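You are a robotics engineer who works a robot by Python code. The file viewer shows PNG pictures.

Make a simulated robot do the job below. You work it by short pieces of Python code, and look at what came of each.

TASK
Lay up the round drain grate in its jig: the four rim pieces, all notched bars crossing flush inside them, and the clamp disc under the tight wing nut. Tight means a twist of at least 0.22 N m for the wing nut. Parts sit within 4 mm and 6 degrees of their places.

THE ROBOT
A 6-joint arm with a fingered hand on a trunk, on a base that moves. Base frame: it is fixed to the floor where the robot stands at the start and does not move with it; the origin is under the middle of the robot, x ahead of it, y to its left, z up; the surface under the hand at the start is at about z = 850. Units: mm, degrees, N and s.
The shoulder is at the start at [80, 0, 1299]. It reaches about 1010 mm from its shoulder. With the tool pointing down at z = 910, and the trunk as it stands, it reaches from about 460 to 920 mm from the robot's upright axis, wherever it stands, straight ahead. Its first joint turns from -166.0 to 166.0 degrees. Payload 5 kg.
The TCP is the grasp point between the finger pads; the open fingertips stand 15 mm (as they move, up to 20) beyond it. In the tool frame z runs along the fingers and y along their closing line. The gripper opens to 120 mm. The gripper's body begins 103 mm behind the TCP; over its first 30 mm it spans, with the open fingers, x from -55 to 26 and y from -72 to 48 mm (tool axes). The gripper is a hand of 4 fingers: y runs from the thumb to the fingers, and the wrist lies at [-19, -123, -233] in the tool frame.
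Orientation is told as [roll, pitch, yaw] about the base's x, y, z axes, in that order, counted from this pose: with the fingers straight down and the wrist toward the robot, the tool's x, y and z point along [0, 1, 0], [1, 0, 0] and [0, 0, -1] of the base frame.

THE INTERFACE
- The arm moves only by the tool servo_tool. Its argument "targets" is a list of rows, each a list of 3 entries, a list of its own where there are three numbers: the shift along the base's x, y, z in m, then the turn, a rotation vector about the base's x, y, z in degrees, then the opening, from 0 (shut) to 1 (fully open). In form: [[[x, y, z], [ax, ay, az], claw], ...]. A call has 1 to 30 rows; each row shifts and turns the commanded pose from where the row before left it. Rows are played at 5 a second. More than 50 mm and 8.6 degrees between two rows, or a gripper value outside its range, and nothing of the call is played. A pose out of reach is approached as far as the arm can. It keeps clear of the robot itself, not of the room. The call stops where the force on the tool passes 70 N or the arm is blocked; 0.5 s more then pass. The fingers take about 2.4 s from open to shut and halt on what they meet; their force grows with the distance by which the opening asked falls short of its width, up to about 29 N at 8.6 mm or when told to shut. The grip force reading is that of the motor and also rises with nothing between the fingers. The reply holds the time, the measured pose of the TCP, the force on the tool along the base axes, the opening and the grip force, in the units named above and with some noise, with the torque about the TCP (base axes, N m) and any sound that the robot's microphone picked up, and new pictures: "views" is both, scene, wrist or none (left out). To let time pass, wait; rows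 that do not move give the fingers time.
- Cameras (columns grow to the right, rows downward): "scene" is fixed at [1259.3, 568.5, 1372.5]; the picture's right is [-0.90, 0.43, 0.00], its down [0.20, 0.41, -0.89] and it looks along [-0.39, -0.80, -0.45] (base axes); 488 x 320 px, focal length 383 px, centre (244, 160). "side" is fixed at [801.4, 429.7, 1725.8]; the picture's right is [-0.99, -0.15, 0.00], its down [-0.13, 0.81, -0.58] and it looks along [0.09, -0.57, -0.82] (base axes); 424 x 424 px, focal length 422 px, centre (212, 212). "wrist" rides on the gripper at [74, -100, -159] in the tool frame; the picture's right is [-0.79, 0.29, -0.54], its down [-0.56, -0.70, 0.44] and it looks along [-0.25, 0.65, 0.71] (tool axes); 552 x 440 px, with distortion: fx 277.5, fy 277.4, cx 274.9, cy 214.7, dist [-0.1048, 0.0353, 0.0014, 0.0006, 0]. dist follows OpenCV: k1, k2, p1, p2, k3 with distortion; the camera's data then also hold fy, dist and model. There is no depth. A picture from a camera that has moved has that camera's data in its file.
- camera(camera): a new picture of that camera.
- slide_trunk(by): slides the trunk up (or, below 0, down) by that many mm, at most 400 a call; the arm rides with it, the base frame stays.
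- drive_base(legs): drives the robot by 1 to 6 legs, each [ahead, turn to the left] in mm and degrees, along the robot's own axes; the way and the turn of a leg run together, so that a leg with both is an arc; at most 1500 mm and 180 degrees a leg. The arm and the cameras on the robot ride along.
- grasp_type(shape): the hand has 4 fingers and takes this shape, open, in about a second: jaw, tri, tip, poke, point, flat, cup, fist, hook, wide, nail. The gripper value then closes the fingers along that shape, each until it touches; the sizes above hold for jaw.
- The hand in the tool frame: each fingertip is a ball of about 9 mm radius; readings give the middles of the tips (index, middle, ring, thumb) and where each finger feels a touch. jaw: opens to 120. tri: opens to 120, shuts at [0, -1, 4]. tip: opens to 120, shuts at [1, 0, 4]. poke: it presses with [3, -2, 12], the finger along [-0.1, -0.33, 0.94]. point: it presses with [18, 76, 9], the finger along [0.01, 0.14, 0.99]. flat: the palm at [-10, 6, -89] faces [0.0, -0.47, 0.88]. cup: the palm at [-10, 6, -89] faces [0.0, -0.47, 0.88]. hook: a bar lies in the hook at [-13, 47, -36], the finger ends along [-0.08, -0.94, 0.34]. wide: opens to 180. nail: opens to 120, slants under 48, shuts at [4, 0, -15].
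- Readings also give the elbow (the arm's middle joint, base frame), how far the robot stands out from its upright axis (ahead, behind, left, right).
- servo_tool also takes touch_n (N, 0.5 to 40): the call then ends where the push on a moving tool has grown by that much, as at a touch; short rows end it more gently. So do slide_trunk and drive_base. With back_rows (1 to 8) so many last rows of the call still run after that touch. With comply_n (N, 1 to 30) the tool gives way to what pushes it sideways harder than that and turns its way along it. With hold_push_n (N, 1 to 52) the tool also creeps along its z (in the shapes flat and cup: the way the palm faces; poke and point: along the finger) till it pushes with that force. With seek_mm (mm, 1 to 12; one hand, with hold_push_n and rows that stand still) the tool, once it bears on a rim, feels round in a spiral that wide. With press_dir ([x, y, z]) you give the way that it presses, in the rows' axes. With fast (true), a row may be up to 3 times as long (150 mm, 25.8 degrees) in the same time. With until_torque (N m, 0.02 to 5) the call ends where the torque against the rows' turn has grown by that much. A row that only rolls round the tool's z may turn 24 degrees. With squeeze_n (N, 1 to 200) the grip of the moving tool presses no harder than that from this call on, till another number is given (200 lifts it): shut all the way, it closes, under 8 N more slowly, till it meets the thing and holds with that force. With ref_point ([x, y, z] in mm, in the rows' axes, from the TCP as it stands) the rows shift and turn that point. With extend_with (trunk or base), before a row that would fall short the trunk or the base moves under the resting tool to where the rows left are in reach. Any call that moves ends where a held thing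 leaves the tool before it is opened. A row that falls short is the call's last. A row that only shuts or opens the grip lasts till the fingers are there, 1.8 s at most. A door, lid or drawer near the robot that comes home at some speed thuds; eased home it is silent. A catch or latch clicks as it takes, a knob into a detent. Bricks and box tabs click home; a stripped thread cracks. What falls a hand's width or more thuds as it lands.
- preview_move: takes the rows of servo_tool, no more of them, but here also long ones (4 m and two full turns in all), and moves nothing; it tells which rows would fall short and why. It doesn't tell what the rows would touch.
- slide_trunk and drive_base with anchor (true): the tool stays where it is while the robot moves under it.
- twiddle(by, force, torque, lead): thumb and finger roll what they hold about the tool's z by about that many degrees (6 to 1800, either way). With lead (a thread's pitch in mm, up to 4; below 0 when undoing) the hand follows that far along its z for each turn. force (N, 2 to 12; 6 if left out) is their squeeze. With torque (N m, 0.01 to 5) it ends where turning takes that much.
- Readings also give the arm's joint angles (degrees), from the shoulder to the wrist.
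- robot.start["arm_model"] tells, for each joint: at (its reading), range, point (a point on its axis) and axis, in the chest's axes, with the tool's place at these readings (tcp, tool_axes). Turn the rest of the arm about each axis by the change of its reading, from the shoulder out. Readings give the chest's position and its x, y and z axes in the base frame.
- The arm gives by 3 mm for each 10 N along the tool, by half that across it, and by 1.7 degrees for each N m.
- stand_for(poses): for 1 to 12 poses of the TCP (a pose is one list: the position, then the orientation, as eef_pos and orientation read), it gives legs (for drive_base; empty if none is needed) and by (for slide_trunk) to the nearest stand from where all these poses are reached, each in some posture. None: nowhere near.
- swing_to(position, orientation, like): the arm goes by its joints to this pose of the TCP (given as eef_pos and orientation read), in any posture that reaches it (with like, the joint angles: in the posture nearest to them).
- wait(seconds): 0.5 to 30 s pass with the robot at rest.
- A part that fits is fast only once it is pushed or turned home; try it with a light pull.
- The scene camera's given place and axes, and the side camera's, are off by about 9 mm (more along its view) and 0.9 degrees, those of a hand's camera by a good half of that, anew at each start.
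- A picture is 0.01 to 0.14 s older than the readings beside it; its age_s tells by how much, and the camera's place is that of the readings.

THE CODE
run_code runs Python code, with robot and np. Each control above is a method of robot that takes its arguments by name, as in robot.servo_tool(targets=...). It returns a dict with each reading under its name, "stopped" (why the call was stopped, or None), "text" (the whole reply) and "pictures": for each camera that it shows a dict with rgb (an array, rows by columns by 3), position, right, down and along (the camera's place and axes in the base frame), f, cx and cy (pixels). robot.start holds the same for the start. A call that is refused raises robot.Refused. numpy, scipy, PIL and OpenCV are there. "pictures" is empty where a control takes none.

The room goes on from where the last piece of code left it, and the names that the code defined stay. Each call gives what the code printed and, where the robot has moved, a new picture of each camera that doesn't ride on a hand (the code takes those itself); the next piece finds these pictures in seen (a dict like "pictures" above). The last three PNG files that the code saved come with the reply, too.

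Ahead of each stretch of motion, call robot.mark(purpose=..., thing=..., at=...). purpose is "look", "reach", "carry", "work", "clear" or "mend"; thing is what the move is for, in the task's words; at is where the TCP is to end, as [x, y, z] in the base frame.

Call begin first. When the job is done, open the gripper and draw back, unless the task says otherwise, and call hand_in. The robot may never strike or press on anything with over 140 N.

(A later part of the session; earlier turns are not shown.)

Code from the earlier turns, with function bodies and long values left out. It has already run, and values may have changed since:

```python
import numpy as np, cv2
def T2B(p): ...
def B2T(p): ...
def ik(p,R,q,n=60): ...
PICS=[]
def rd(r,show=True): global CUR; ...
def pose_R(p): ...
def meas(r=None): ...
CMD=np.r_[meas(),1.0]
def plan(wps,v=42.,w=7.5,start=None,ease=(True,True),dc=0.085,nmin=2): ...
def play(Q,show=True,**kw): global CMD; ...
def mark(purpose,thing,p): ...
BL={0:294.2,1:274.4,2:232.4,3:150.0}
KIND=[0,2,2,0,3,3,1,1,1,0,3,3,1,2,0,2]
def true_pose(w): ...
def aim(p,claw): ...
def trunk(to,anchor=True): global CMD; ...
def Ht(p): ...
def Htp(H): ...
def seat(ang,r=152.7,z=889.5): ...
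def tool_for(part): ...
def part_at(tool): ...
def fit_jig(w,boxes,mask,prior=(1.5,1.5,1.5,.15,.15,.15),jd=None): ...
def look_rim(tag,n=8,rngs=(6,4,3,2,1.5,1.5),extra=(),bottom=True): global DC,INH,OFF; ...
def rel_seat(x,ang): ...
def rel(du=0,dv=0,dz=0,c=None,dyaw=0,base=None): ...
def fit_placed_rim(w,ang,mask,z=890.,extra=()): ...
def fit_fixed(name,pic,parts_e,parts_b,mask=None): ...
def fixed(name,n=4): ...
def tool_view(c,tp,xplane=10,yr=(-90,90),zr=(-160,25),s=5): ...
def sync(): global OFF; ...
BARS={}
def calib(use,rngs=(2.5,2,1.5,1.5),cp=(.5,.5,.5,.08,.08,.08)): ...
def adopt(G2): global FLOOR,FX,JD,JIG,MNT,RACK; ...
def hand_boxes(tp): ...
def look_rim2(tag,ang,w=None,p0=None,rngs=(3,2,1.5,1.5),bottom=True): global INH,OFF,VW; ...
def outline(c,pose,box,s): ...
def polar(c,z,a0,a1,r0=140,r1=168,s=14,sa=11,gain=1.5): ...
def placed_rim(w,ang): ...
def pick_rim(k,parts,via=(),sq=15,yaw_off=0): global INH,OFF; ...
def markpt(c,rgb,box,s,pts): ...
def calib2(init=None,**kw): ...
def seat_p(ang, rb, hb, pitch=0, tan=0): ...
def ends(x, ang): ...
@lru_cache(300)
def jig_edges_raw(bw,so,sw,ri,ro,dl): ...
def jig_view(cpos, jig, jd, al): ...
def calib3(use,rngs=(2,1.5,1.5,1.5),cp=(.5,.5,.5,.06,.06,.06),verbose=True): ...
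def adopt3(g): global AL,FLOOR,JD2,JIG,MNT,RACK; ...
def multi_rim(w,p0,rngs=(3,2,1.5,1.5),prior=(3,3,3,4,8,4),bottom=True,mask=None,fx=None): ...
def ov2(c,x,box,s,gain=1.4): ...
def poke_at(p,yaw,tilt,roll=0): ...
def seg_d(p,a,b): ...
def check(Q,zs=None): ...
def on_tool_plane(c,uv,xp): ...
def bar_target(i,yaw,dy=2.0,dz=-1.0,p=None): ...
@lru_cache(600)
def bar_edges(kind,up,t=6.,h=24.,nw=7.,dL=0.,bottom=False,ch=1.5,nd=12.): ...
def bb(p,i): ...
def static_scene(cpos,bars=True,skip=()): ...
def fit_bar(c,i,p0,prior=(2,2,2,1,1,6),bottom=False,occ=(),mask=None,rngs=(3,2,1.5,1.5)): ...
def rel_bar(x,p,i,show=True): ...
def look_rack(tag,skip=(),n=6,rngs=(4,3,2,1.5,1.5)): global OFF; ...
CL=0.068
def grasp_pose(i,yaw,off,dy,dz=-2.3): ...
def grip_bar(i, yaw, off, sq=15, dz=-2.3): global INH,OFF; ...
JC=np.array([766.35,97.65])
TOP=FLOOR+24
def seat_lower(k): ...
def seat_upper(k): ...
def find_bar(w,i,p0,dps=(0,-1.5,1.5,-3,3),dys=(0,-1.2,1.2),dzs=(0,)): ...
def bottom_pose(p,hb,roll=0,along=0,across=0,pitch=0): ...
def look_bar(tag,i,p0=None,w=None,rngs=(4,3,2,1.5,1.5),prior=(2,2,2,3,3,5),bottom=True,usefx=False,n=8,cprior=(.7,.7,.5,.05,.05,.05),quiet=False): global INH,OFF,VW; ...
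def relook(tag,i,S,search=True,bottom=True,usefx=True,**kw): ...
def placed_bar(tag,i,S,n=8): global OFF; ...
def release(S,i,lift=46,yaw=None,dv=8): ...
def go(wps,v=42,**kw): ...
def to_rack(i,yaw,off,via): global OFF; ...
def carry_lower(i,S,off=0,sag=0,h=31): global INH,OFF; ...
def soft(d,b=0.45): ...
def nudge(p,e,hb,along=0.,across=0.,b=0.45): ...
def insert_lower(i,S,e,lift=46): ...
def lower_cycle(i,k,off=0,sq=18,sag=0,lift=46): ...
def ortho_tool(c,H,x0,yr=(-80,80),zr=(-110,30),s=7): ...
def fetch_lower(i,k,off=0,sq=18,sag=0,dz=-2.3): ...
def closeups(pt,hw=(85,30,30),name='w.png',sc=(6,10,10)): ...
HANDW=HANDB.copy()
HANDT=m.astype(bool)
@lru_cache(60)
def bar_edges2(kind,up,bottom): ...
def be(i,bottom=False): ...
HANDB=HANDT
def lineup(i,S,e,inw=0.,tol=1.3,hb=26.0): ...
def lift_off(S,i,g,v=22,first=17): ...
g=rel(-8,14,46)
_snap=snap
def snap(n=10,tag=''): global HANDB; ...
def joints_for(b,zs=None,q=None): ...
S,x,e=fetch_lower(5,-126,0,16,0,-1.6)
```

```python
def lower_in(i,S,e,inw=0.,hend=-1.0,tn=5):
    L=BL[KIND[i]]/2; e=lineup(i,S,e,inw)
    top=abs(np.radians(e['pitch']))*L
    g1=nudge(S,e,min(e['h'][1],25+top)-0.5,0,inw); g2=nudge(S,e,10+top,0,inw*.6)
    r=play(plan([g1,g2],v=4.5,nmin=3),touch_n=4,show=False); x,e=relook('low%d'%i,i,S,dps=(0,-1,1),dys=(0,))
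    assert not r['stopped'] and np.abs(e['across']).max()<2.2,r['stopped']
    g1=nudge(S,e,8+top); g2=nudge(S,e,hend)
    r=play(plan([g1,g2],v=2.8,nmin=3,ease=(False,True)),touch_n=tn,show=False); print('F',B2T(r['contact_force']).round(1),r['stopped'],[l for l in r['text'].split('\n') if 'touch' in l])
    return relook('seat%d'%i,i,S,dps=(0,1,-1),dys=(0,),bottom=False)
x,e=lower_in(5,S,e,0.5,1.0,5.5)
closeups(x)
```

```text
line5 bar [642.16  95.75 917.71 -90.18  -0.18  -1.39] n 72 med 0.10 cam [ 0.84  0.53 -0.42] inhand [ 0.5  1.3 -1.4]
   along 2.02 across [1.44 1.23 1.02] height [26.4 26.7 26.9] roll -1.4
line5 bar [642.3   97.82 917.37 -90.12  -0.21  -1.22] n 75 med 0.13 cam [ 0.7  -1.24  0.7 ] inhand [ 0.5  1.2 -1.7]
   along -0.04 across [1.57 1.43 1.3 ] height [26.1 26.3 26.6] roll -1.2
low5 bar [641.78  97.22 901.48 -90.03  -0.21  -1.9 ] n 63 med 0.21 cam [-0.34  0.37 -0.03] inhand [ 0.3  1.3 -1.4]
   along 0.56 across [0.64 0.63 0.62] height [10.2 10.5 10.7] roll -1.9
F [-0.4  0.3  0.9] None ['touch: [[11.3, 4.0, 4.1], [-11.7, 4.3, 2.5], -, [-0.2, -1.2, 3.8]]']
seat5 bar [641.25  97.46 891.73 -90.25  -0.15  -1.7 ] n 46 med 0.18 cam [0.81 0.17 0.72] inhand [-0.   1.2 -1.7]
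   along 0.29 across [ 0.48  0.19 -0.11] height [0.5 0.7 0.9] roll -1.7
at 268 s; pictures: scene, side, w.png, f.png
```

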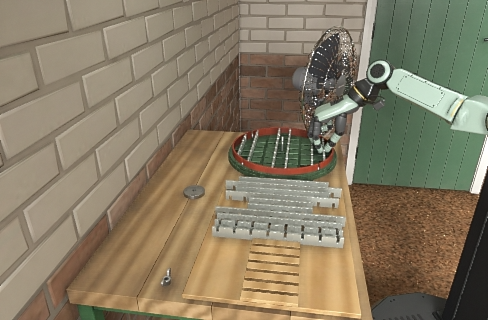

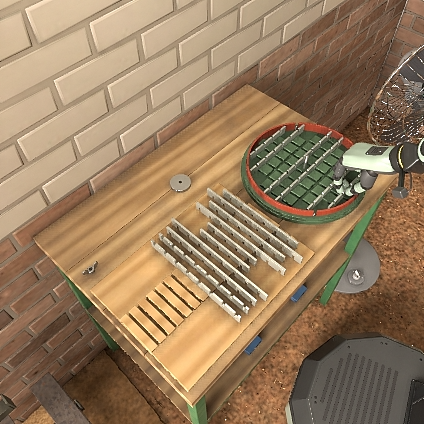

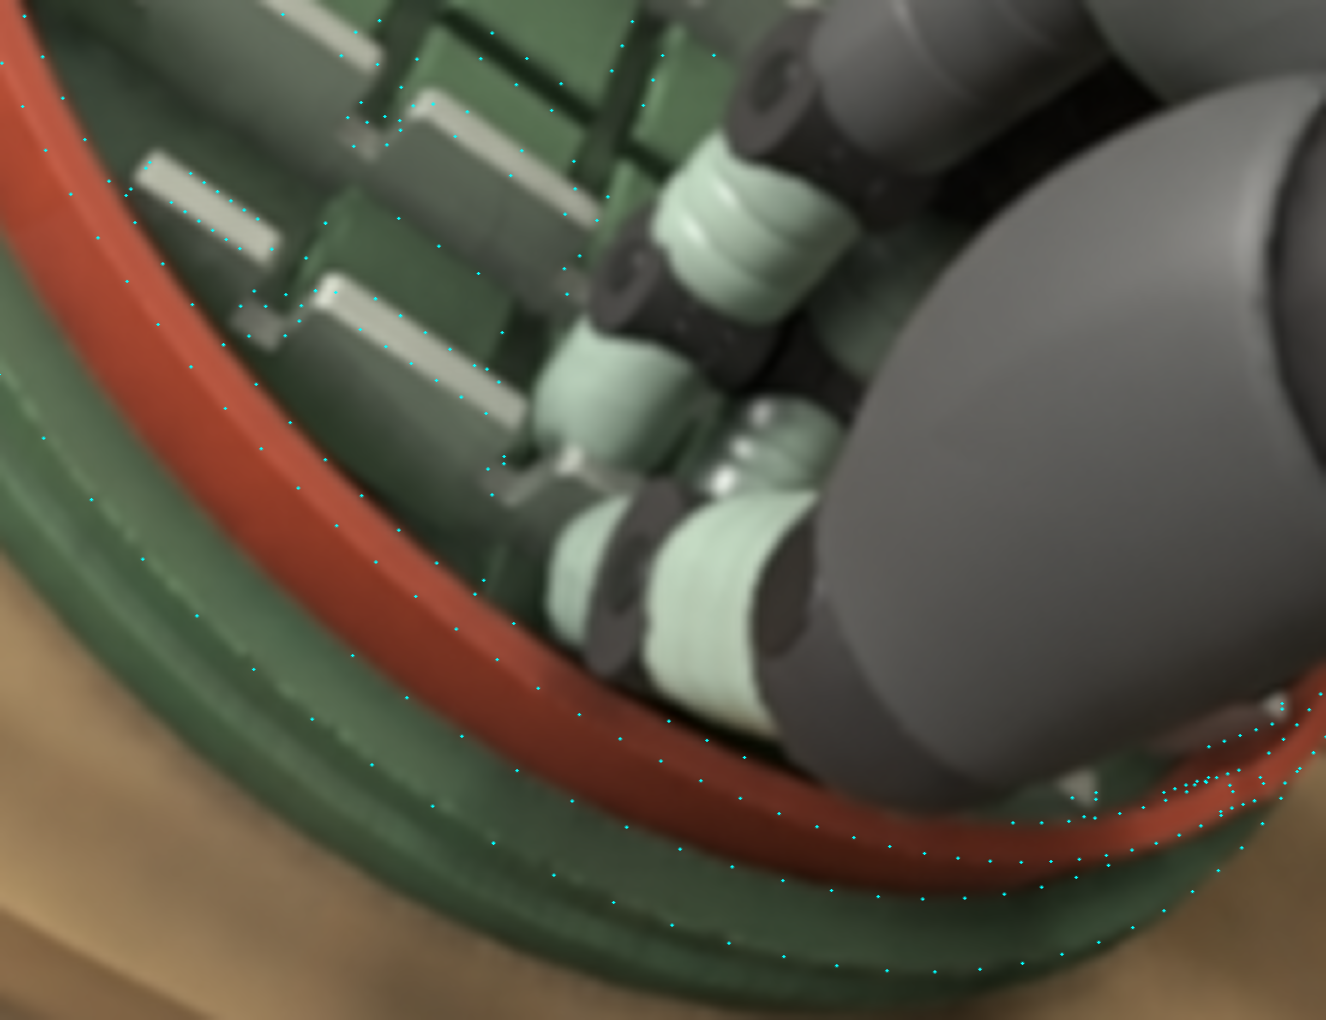

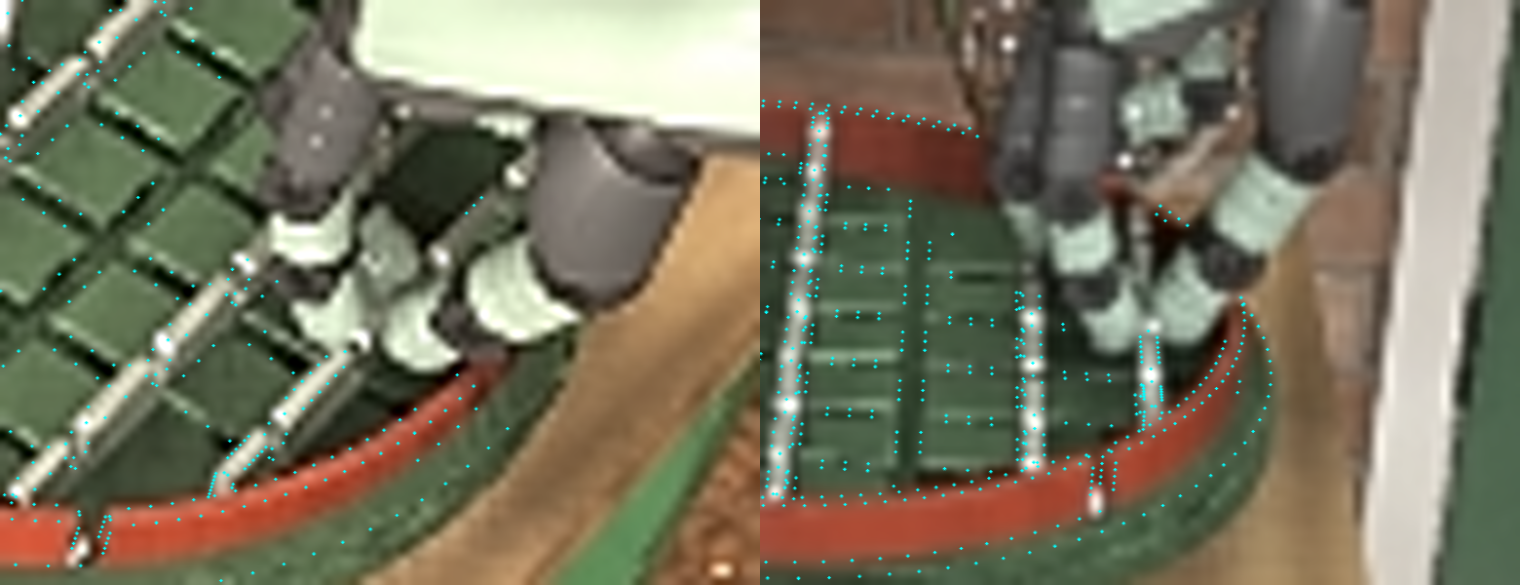

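```python
def release2(S,i,du=0,dv=12,lift=46,shift=(0,0),yaw=None):
    g=rel(du,dv,lift,CL); g[4:6]*=0.3
    if yaw is not None: g[3]=yaw
    mark('clear','notched bar',g)
    Q0=[rel(0,0,0,CL),rel(shift[0],shift[1],0.8,CL)]
    Q=np.vstack([Q0,plan([rel(shift[0],shift[1],17,CL),g],v=22,start=Q0[-1])])
    r=play(Q,show=False); assert not r['stopped'],r['stopped']
    x,e=placed_bar('done%d'%i,i,S); BARS[i]=x; return x,e
x,e=release2(S,5,du=8,shift=(0.7,0))
assert e['h'].max()<2.2 and abs(e['along'])<1.2
S,x,e=fetch_lower(6,54,0,18,0,-2.3)
print(CUR['fingertips'],CUR['finger_force'])
closeups(x,hw=(130,40,40),sc=(4,8,8))
```

```text
done5 bar [641.15  97.42 891.21 -89.89   0.04   0.95] n 111 med 0.18 cam [-0.29  0.85  0.07] inhand [-13.2  -8.4  45.1]
   along 0.26 across [1.03 1.19 1.36] height [0.2 0.2 0.1] roll 0.9
n 16 q4min 82 q6min -95 arm-over-bench 163 fan 117 err 0.0
hover [ 0.53  1.66 17.93 -0.52 -0.02  0.4 ] cam [0.13 0.83 0.29] 416 0.17 thumb [-0.1, -14.0, 3.1]
down [-0.5  -2.22  1.29  0.07  0.02 -0.17] F [-0.1  0.4 -0.5] None
t 276.1 pose [750.87, 528.37, 883.0, 89.75, 0.1, -0.2] err [-1.02, -1.29, -1.38, -0.35, 0.08, 0.2] F [0.9, 0.6, -0.2] M [0.05, -0.0, -0.02] gap 6.2 ff 17.9 tips [9.9, 9.3, 4.2] [0.1, -9.9, 2.2] ['mean force: [0.32, 1.04, 0.05]', 'touch: [[10.9, 3.1, 4.0], [-11.9, 3.1, 4.1], -, [0.9, -2.4, 2.2]]']
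grip6 bar [752.31 530.47 886.92  -0.03  -0.01  -1.41] n 87 med 0.11 cam [-0.52  0.99  0.78] inhand [-0.9  0.7 -3.1]
n 20 q4min 80 q6min -94 arm-over-bench 155 fan 101 err 0.0
over6 bar [818.38  99.51 921.32 -89.22   0.65  -3.73] n 104 med 0.23 cam [ 0.08 -0.46 -0.46] inhand [-1.1  0.5 -2.9]
   along -2.13 across [-5.45 -3.54 -1.63] height [31.9 30.3 28.8] roll -3.7
[[9.9, 9.3, 4.2], [-11.8, 9.5, 3.8], [-33.2, -4.3, -77.4], [0.1, -9.9, 2.2]] 17.8
at 281 s; pictures: scene, side, w.png, f.png
```

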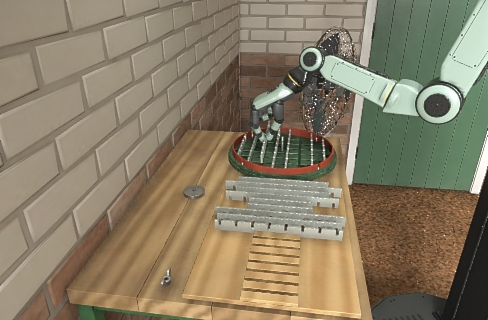

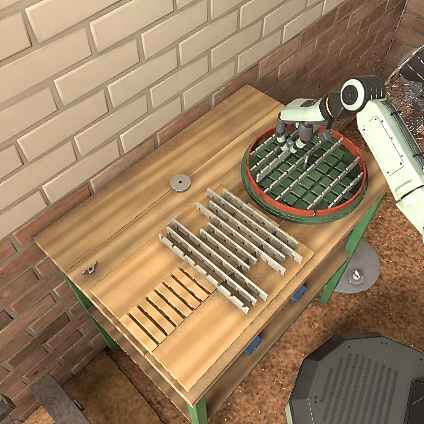

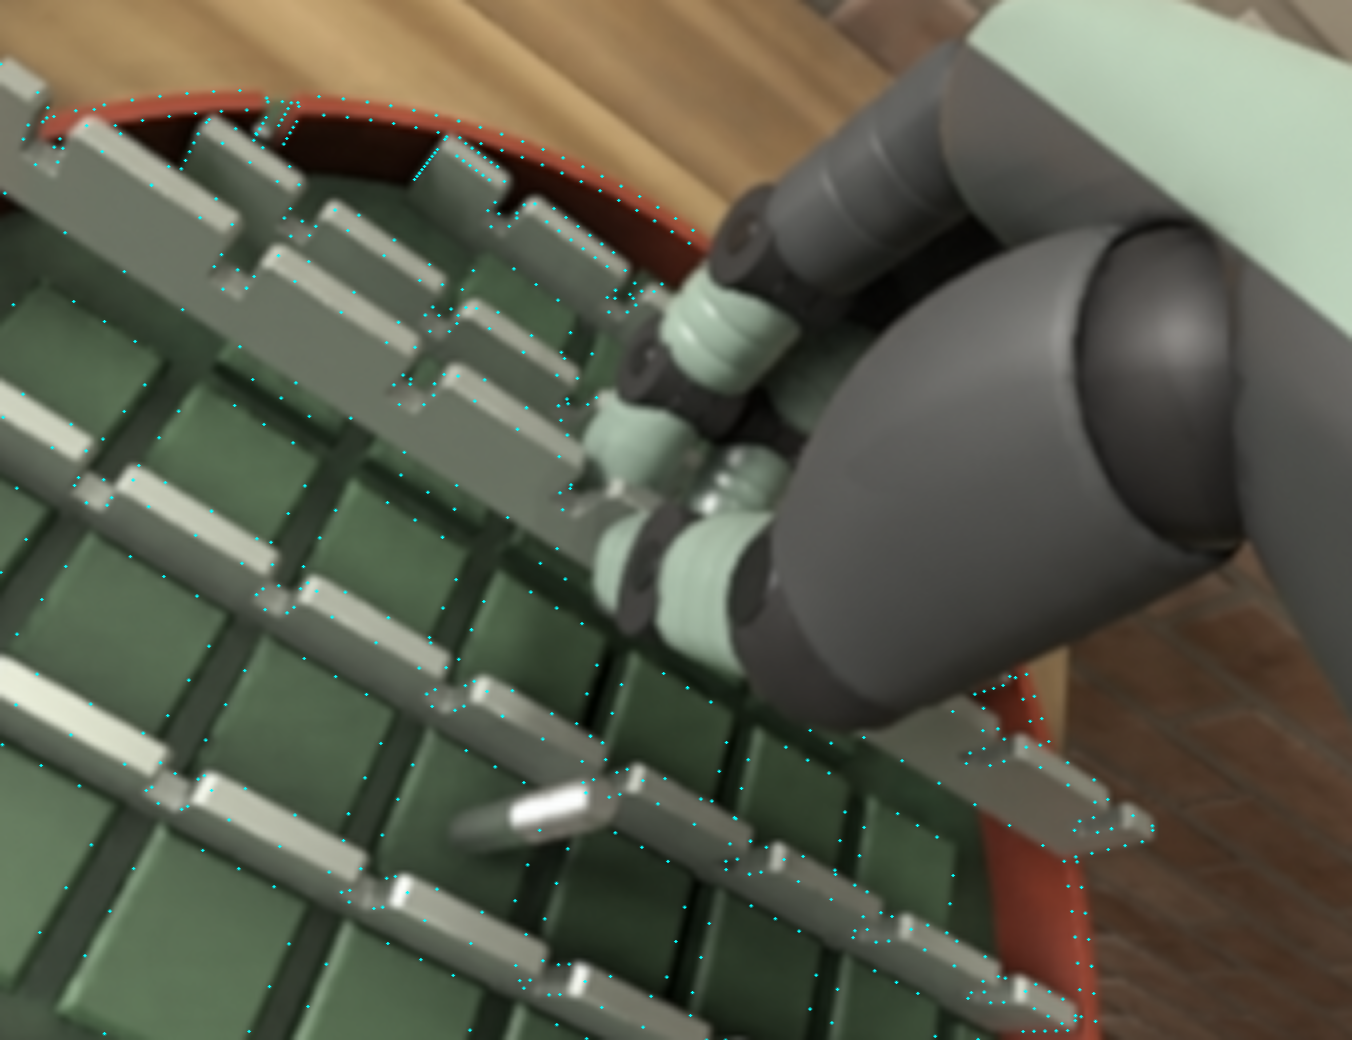

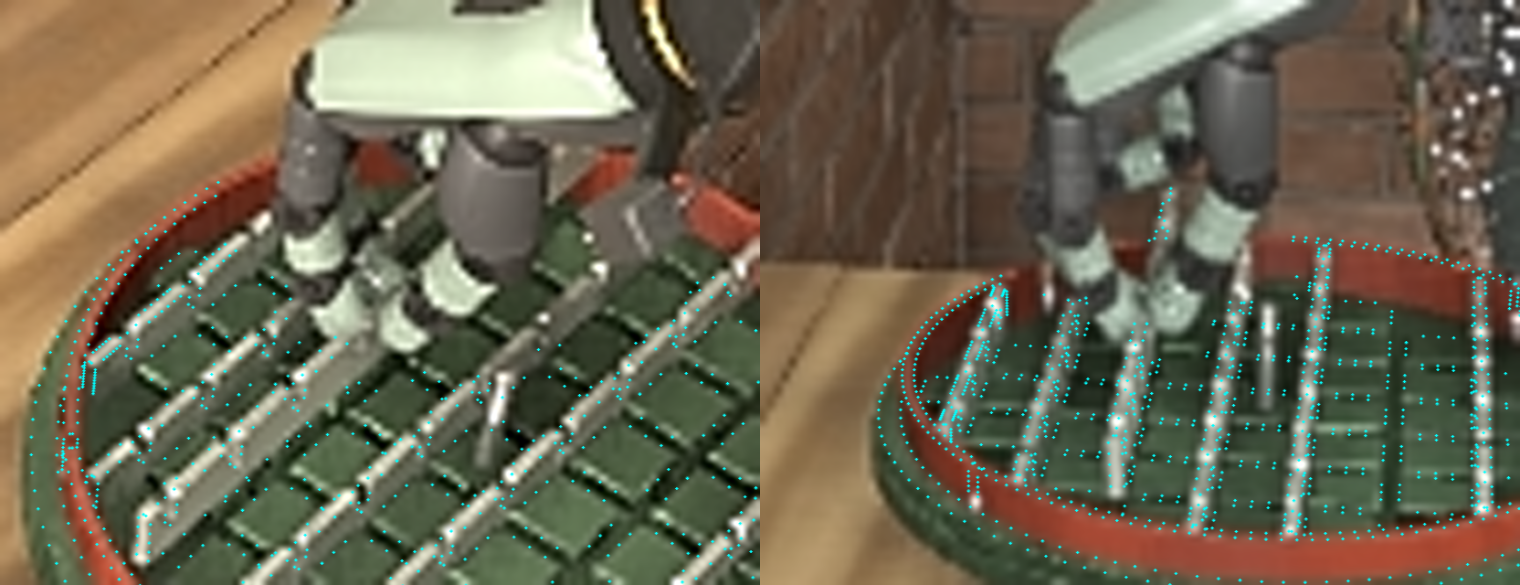

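```python
def lineup(i,S,e,inw=0.,tol=1.3,hb=26.0,rmax=3.2):
    L=BL[KIND[i]]/2
    ok=lambda e: abs(e['along'])<0.9 and np.abs(e['across']-inw).max()<tol and abs(e['roll'])<rmax and abs(e['pitch'])<1.3
    for k in range(3):
        if ok(e): break
        if abs(e['roll'])>rmax-.6 or abs(e['pitch'])>0.8:
            g=aim(tool_for(bottom_pose(S,hb+.5,np.clip(e['roll'],-1.2,1.2),np.clip(e['along'],-.6,.6),inw+np.clip(e['across'][1]-inw,-.3,.3),0)),0)
        else: g=nudge(S,e,hb-.7+abs(np.radians(e['pitch']))*L,0,inw)
        play(plan([g],v=2.5,w=1.6,nmin=2),show=False); x,e=relook('line%d'%i,i,S,dps=(0,-1,1),dys=(0,))
    assert ok(e)
    return e
def centre_along(i,S,e,tol=0.45):
    x=None
    for k in range(3):
        if abs(e['along'])<tol: break
        mark('work','notched bar',CMD); d=-e['along']*0.95; dz=0.4 if B2T(CUR['contact_force'])[2]>1 else 0
        play([rel(0,-d/2,dz),rel(0,-d,dz)],show=False); x,e=relook('slide%d'%i,i,S,search=False,bottom=False)
    return e
x,e=lower_in(6,S,e,0.,-0.8,5.5)
assert e['h'][1]<2.5 and e['h'].max()<4
e=centre_along(6,S,e,0.55)
x,e=release2(S,6,du=2,dv=14,lift=52)
closeups(x,hw=(130,40,40),sc=(4,8,8))
```

```text
line6 bar [822.28  96.77 918.22 -89.59   0.64  -0.9 ] n 102 med 0.21 cam [0.59 0.8  1.49] inhand [-1.2  0.9 -2.5]
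   along 0.60 across [0.53 1.56 2.58] height [28.7 27.2 25.6] roll -0.9
line6 bar [821.98  96.44 917.03 -90.17   0.05  -0.91] n 101 med 0.20 cam [ 0.06 -1.15 -0.32] inhand [-1.3  0.5 -2.7]
   along 1.17 across [1.61 1.25 0.9 ] height [26.1 26.  25.9] roll -0.9
line6 bar [820.62  96.66 917.29 -90.08   0.2   -0.89] n 103 med 0.21 cam [0.55 0.04 0.06] inhand [-1.2  0.7 -2.7]
   along 0.89 across [ 0.04 -0.1  -0.24] height [26.7 26.2 25.8] roll -0.9
low6 bar [820.85  95.23 901.78 -90.09   0.22  -1.07] n 102 med 0.22 cam [ 0.65 -0.81  1.51] inhand [-1.4  0.5 -3. ]
   along 2.31 across [ 0.22  0.06 -0.1 ] height [11.3 10.7 10.2] roll -1.1
F [-0.1  0.3 -0.2] None ['touch: [[11.2, 2.9, 3.3], [-12.3, 3.3, 2.9], -, [-0.3, -2.0, 2.3]]']
seat6 bar [820.49  98.82 891.7  -89.94   0.18  -0.57] n 83 med 0.20 cam [-0.48 -0.51 -0.35] inhand [-1.5  0.2 -3.1]
   along -1.27 across [-0.28 -0.1   0.09] height [1.1 0.7 0.2] roll -0.6
slide6 bar [820.69  98.38 891.62 -89.89   0.17  -0.76] n 84 med 0.20 cam [ 0.1  -0.1  -0.62] inhand [-1.4  0.2 -3.2]
   along -0.82 across [-0.29  0.02  0.34] height [1.  0.6 0.2] roll -0.8
slide6 bar [820.83  96.16 891.51 -89.85   0.17  -0.92] n 84 med 0.22 cam [0.29 0.25 1.13] inhand [-1.3  0.4 -3.2]
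   along 1.40 across [-0.32  0.09  0.51] height [0.9 0.5 0.1] roll -0.9
slide6 bar [820.14  96.31 891.61 -89.77   0.3   -0.68] n 84 med 0.23 cam [-0.51 -0.59 -0.23] inhand [-1.6  0.2 -3.3]
   along 1.20 across [-1.1 -0.5  0.1] height [ 1.3  0.6 -0.1] roll -0.7
done6 bar [820.02  97.13 891.58 -89.79   0.2   -0.53] n 117 med 0.17 cam [-0.13 -0.93  0.54] inhand [-15.9  -3.6  46.3]
   along 0.42 across [-1.1  -0.56 -0.02] height [1.  0.5 0.1] roll -0.5
at 291 s; pictures: scene, side, w.png, f.png
```

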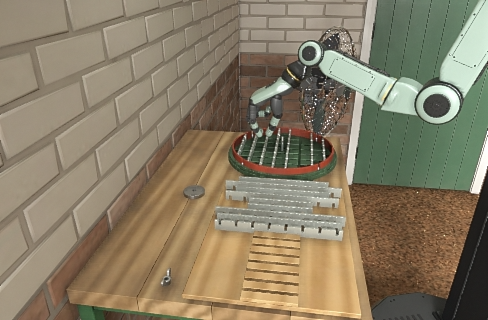

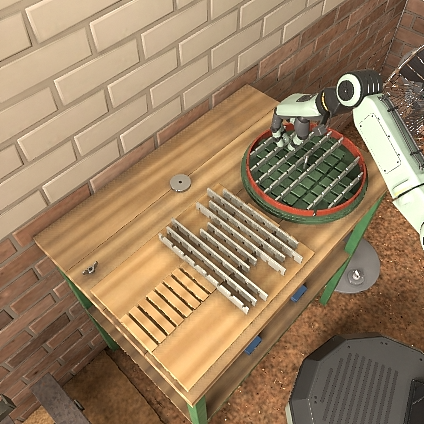

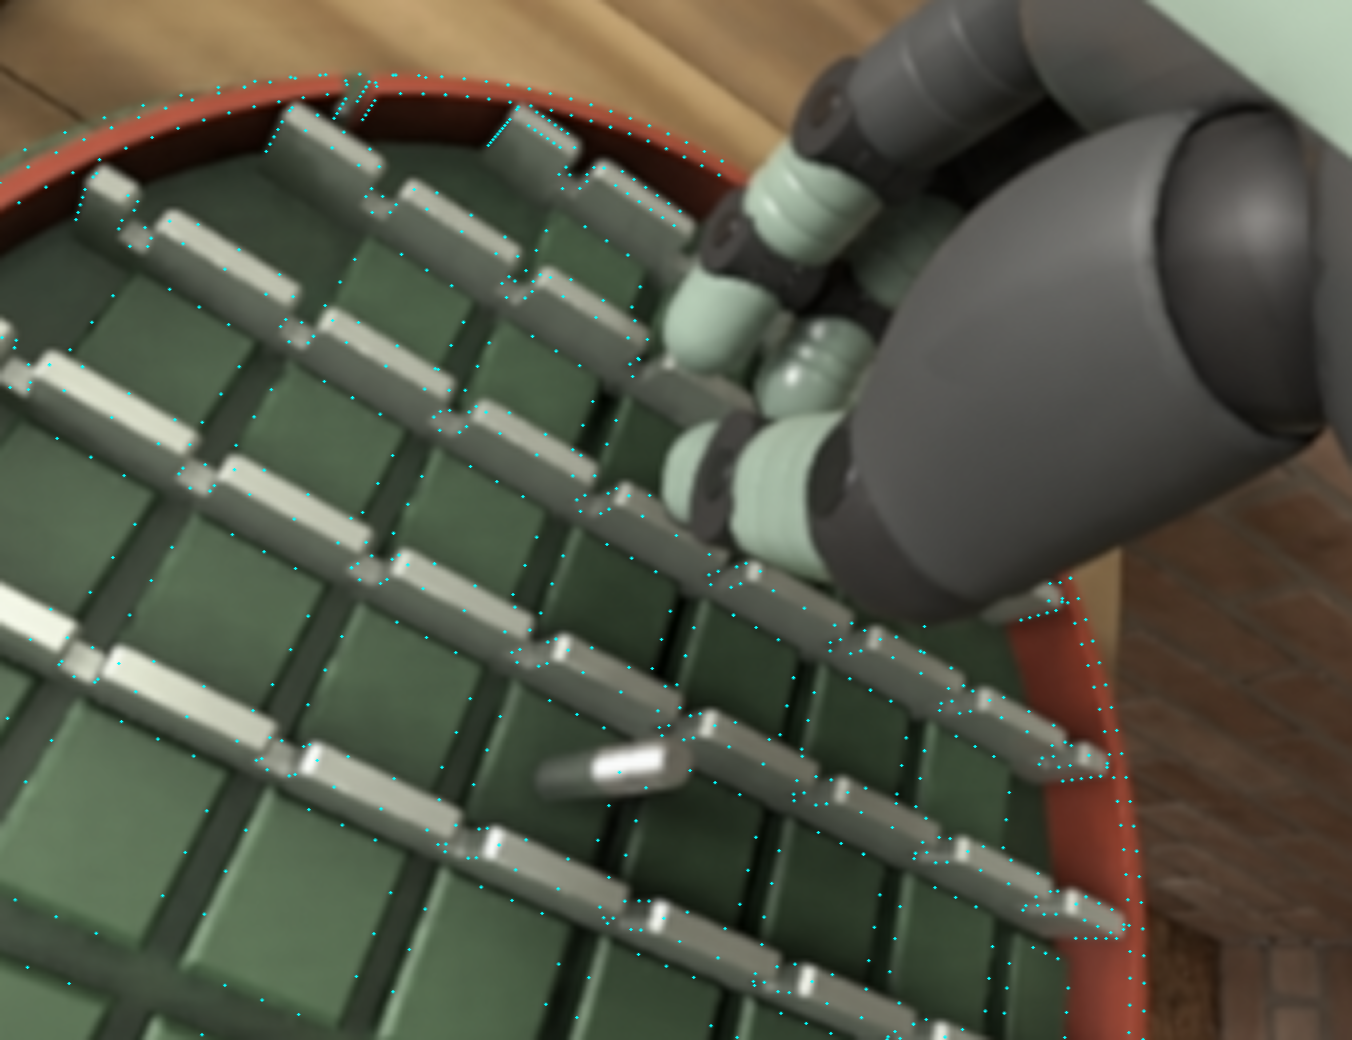

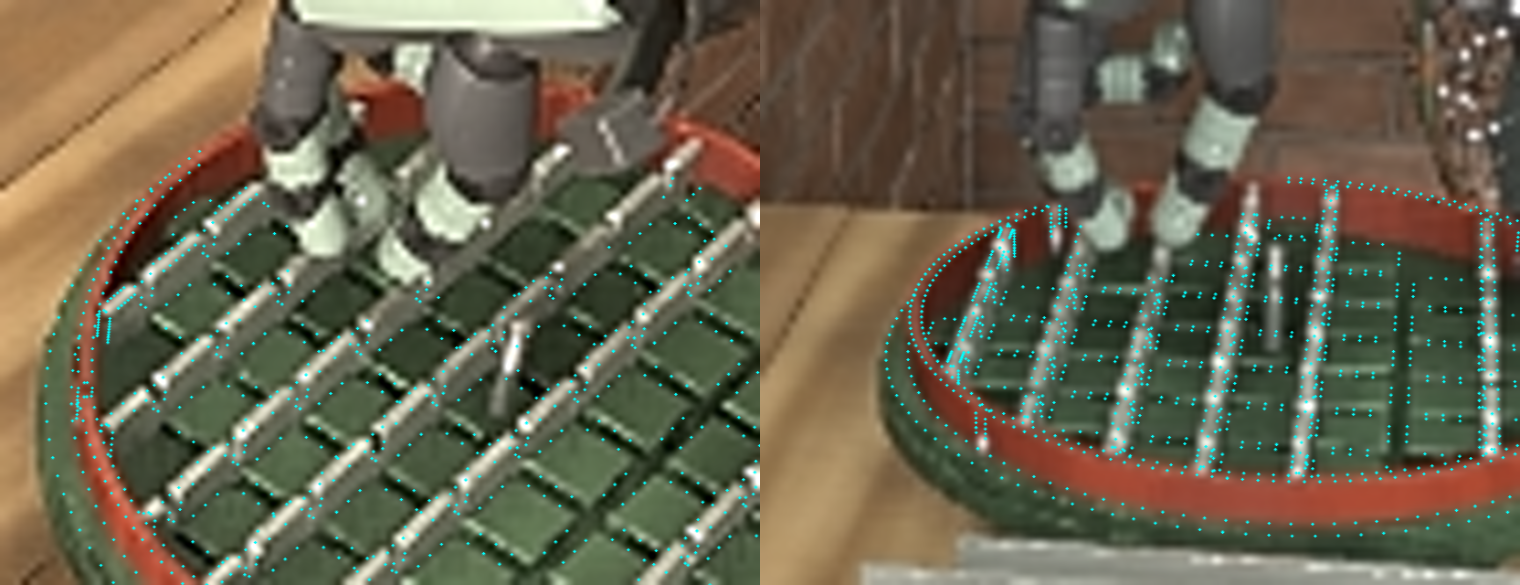

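```python
_snap2=snap
def snap(n=10,tag=''):
    q=_snap2(n,tag); q['cmd']=CMD.copy(); q['clock']=CUR['clock']; return q
def soft(d,b=0.45): return np.sign(d)*np.maximum(np.abs(d)-2.2*b,0.5*np.abs(d))
def lineup(i,S,e,inw=0.,tol=1.5,hb=26.0,rmax=3.2,atol=1.0):
    L=BL[KIND[i]]/2
    ok=lambda e: abs(e['along'])<atol and np.abs(e['across']-inw).max()<tol and abs(e['roll'])<rmax and abs(e['pitch'])<1.3
    for k in range(3):
        if ok(e): break
        if abs(e['roll'])>rmax-.6 or abs(e['pitch'])>0.8:
            a=e['along']; c=e['across'][1]-inw
            g=aim(tool_for(bottom_pose(S,hb+.5,np.clip(e['roll'],-1.2,1.2),a-soft(a),inw+c-soft(c,.3),0)),0)
        else: g=nudge(S,e,hb-.7+abs(np.radians(e['pitch']))*L,0,inw)
        play(plan([g],v=2.5,w=1.6,nmin=2),show=False); x,e=relook('line%d'%i,i,S,dps=(0,-1,1),dys=(0,))
    assert ok(e)
    return e
S,x,e=fetch_lower(7,-54,18.3,24,3.3,-2.3)
print(CUR['fingertips'],CUR['finger_force'])
closeups(x,hw=(130,40,40),sc=(4,8,8))
```

```text
n 16 q4min 80 q6min -95 arm-over-bench 165 fan 123 err 0.0
hover [ 1.06 -0.12 18.3  -0.4   0.2   0.35] cam [-0.42  1.22 -0.2 ] 414 0.17 thumb [1.0, -13.3, 3.0]
down [-0.64  1.7   0.78  0.06 -0.08 -0.24] F [ 0.2 -0.7 -0.2] None
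t 297.2 pose [770.15, 502.78, 884.0, 89.65, -0.1, -0.3] err [0.37, -0.43, -0.52, -0.33, 0.1, 0.05] F [-1.1, -0.0, 0.1] M [0.02, 0.04, 0.02] gap 5.2 ff 24.0 tips [11.6, 9.7, 4.2] [-0.1, -6.5, 1.9] ['mean force: [0.5, 0.72, -0.01]', 'touch: [[10.4, 4.8, 4.3], [-11.2, 4.0, 4.0], -, [0.5, -0.9, 1.8]]']
grip7 bar [751.1  505.67 886.96  -0.27  -0.03  -1.18] n 87 med 0.14 cam [ 0.56  1.22 -0.15] inhand [18.7  1.6 -3.3]
n 20 q4min 78 q6min -96 arm-over-bench 158 fan 68 err 0.0
over7 bar [712.97  96.02 920.25 -90.28   0.59  -3.2 ] n 107 med 0.21 cam [-0.39  0.67  1.35] inhand [18.4  1.9 -2. ]
   along 1.40 across [-0.1  -0.72 -1.33] height [30.7 29.2 27.8] roll -3.2
[[9.9, 10.0, 4.4], [-12.1, 10.1, 4.0], [-33.0, -5.3, -78.0], [0.4, -8.3, 1.7]] 23.9
at 302 s; pictures: scene, side, w.png, f.png
```

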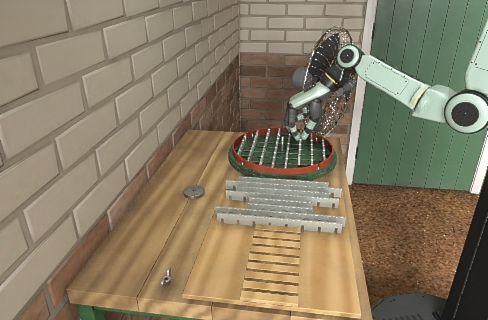

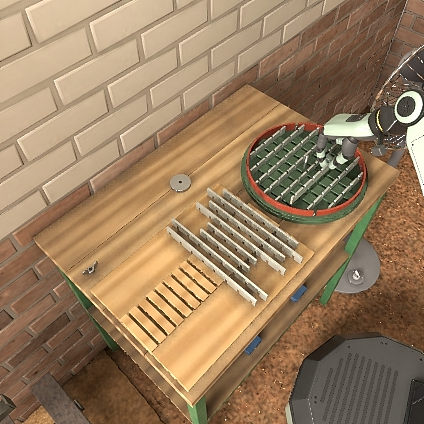

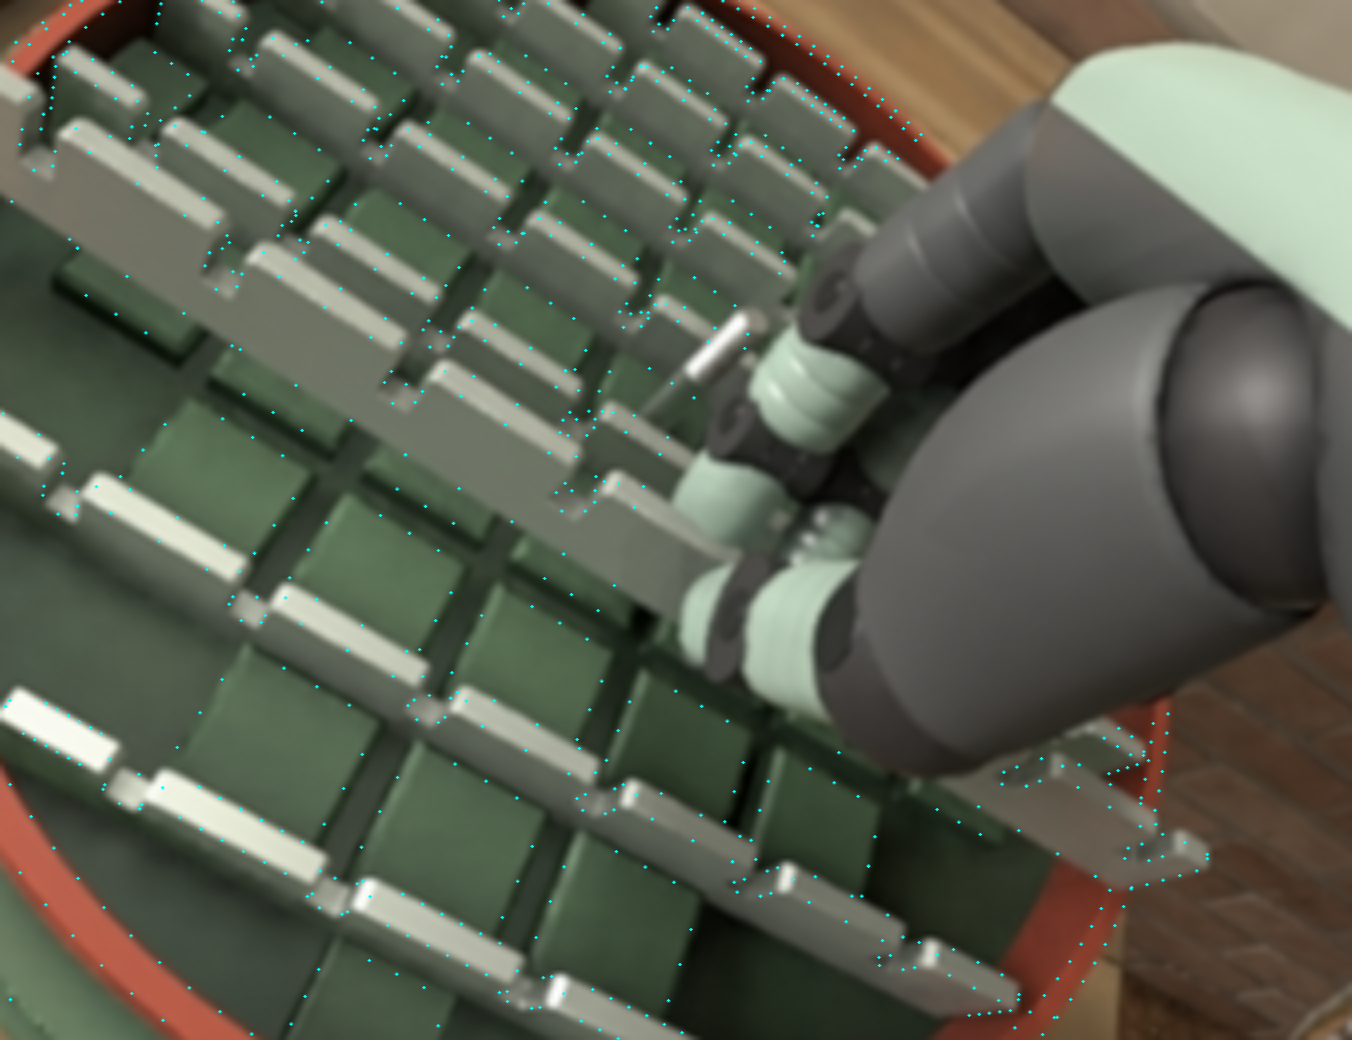

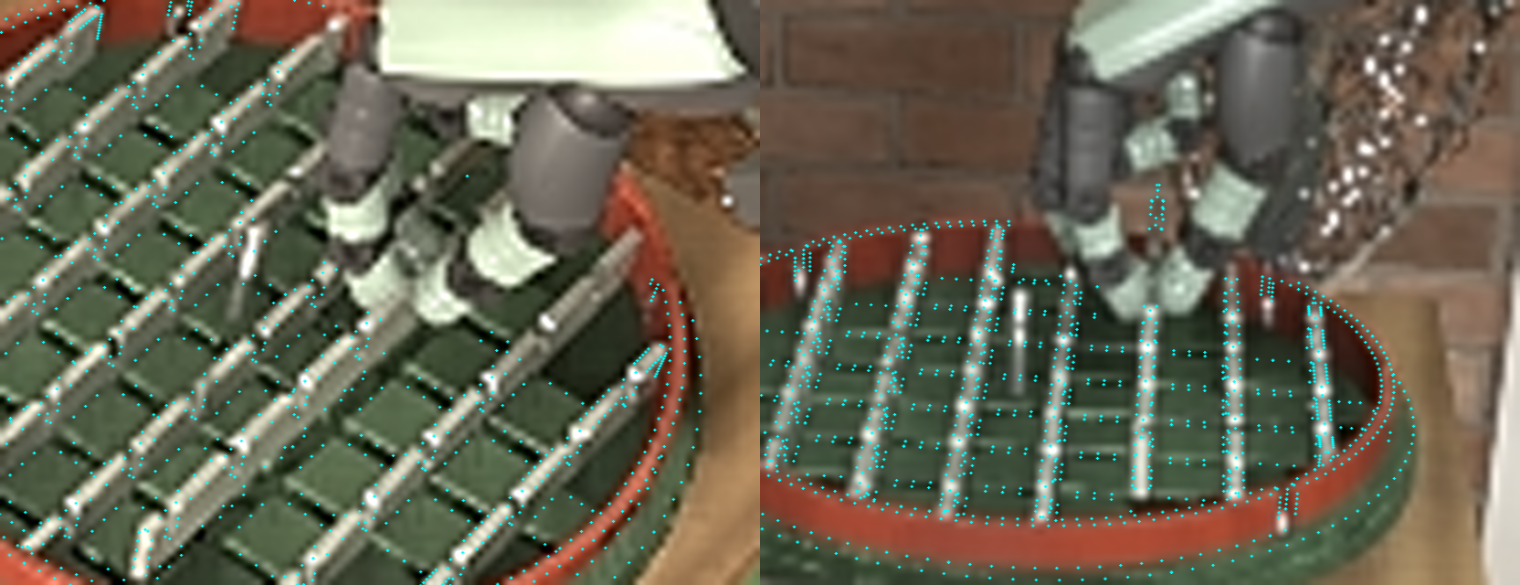

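```python
x,e=lower_in(7,S,e,0.,-0.8,5.5)
closeups(x,hw=(130,40,40),sc=(4,8,8))
for q in PICS[-5:]: print(q['tag'],q['clock'],(true_pose(q)[:3]-q['cmd'][:3]).round(2),(true_pose(q)[:3]+q['dc'][:3]-q['cmd'][:3]).round(2),(B2T(q['eef'])-q['cmd'][:3]).round(2),q['cmd'][:3].round(2))
```

```text
line7 bar [712.48  97.3  919.11 -90.19   0.12  -1.39] n 105 med 0.22 cam [ 0.21 -1.52 -0.52] inhand [18.3  1.7 -1.9]
   along 0.32 across [-0.03 -0.45 -0.86] height [28.4 28.1 27.8] roll -1.4
low7 bar [713.52  98.45 901.44 -89.74   0.23  -1.82] n 102 med 0.20 cam [ 1.02 -0.32  0.75] inhand [18.2  1.7 -2.2]
   along -0.87 across [-0.25  0.41  1.07] height [11.  10.4  9.9] roll -1.8
F [ 0.5 -0.  -1.8] None ['touch: [[10.7, 3.8, 3.8], [-11.8, 3.7, 2.3], -, [-1.0, 0.5, 2.7]]']
seat7 bar [713.31  97.87 891.15 -89.81   0.17  -1.06] n 91 med 0.20 cam [-0.15  0.69 -0.13] inhand [18.2  1.5 -2.3]
   along -0.28 across [0.02 0.52 1.02] height [ 0.5  0.1 -0.3] roll -1.1
grip7 297.2 [-0.51 -0.52 -0.64] [ 0.05  0.7  -0.79] [ 0.37 -0.43 -0.52] [769.79 503.22 884.52]
over7 301.6 [ 0.44 -1.58 -2.95] [ 0.05 -0.92 -1.6 ] [-1.73 -1.83 -1.5 ] [711.29  78.62 918.8 ]
line7 302.9 [-0.09  1.07  0.54] [ 0.12 -0.45  0.02] [-0.43  0.23  0.18] [710.99  79.54 916.22]
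low7 304.5 [-0.06  0.94 -0.9 ] [ 0.96  0.62 -0.15] [ 0.25  0.69 -0.03] [711.22  79.7  898.43]
seat7 306.2 [ 1.41 -0.2   0.77] [1.25 0.49 0.64] [0.77 0.79 0.38] [710.92  79.27 887.22]
at 306 s; pictures: scene, side, w.png, f.png
```

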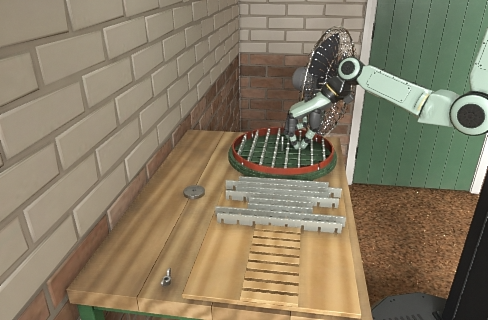

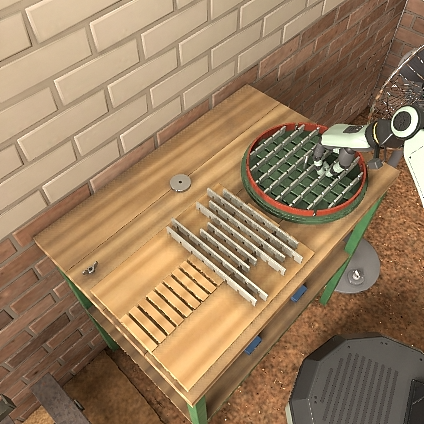

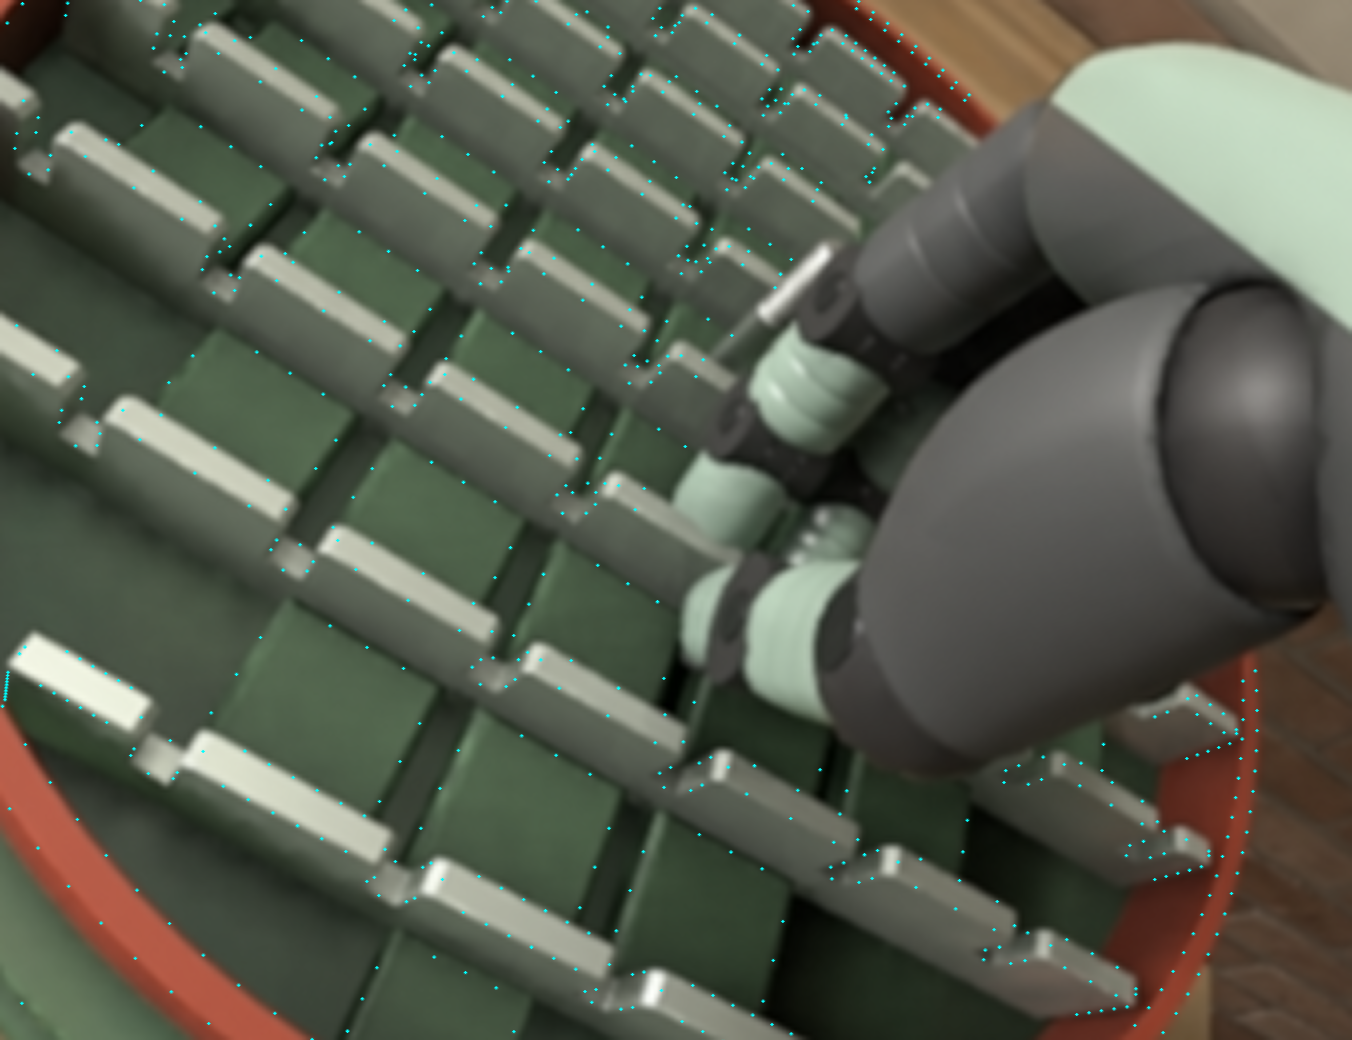

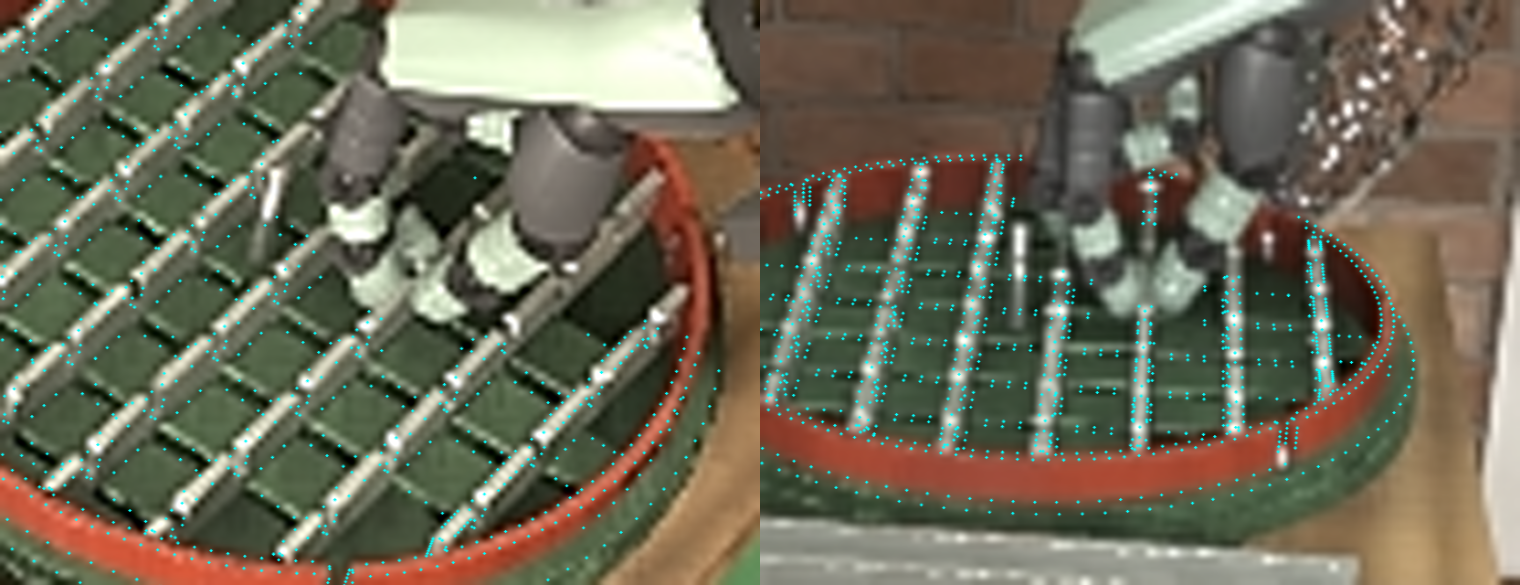

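```python
mark('clear','notched bar',rel(0,0,55))
r=play([rel(0,0,0,CL),rel(0,0,0.5,CL)],show=False)
trunk(CUR['chest position'][2]+55,anchor=False); print(CMD,meas())
x,e=placed_bar('done7',7,S); BARS[7]=x
closeups(x,hw=(130,40,40),sc=(4,8,8))
for i,p in BARS.items(): print(i,(p-np.r_[JC[0],JC[1],TOP,-90,0,0]).round(2))
```

```text
trunk [309.4, 87.0, 1538.6] [710.8  79.7 942.6   0.6   3.    2.8] None
[710.92443427  79.2669525  942.71760423   0.56686479   3.14971837   2.42040428   0.068     ] [710.83708081  79.7198504  942.6          0.55337788   3.           2.8       ]
done7 bar [713.02  97.91 891.36 -89.84   0.11  -0.5 ] n 119 med 0.21 cam [ 0.29 -0.45 -0.93] inhand [15.5 -1.4 51.8]
   along -0.29 across [0.03 0.45 0.88] height [0.6 0.3 0.1] roll -0.5
0 [-17.6   -0.28  -0.02  -0.06   0.16  -0.31]
1 [90.23 -0.3   0.75  0.13  0.23 -0.73]
2 [-89.59  -0.06   0.11   0.27   0.06  -0.39]
3 [18.59  0.26  0.28  0.06  0.16 -0.32]
4 [125.58  -0.24   1.26  -0.36   0.06  -0.55]
5 [-125.2    -0.23    0.17    0.11    0.04    0.95]
6 [53.67 -0.52  0.54  0.21  0.2  -0.53]
7 [-53.33   0.26   0.32   0.16   0.11  -0.5 ]
at 308 s; pictures: scene, side, w.png, f.png
```

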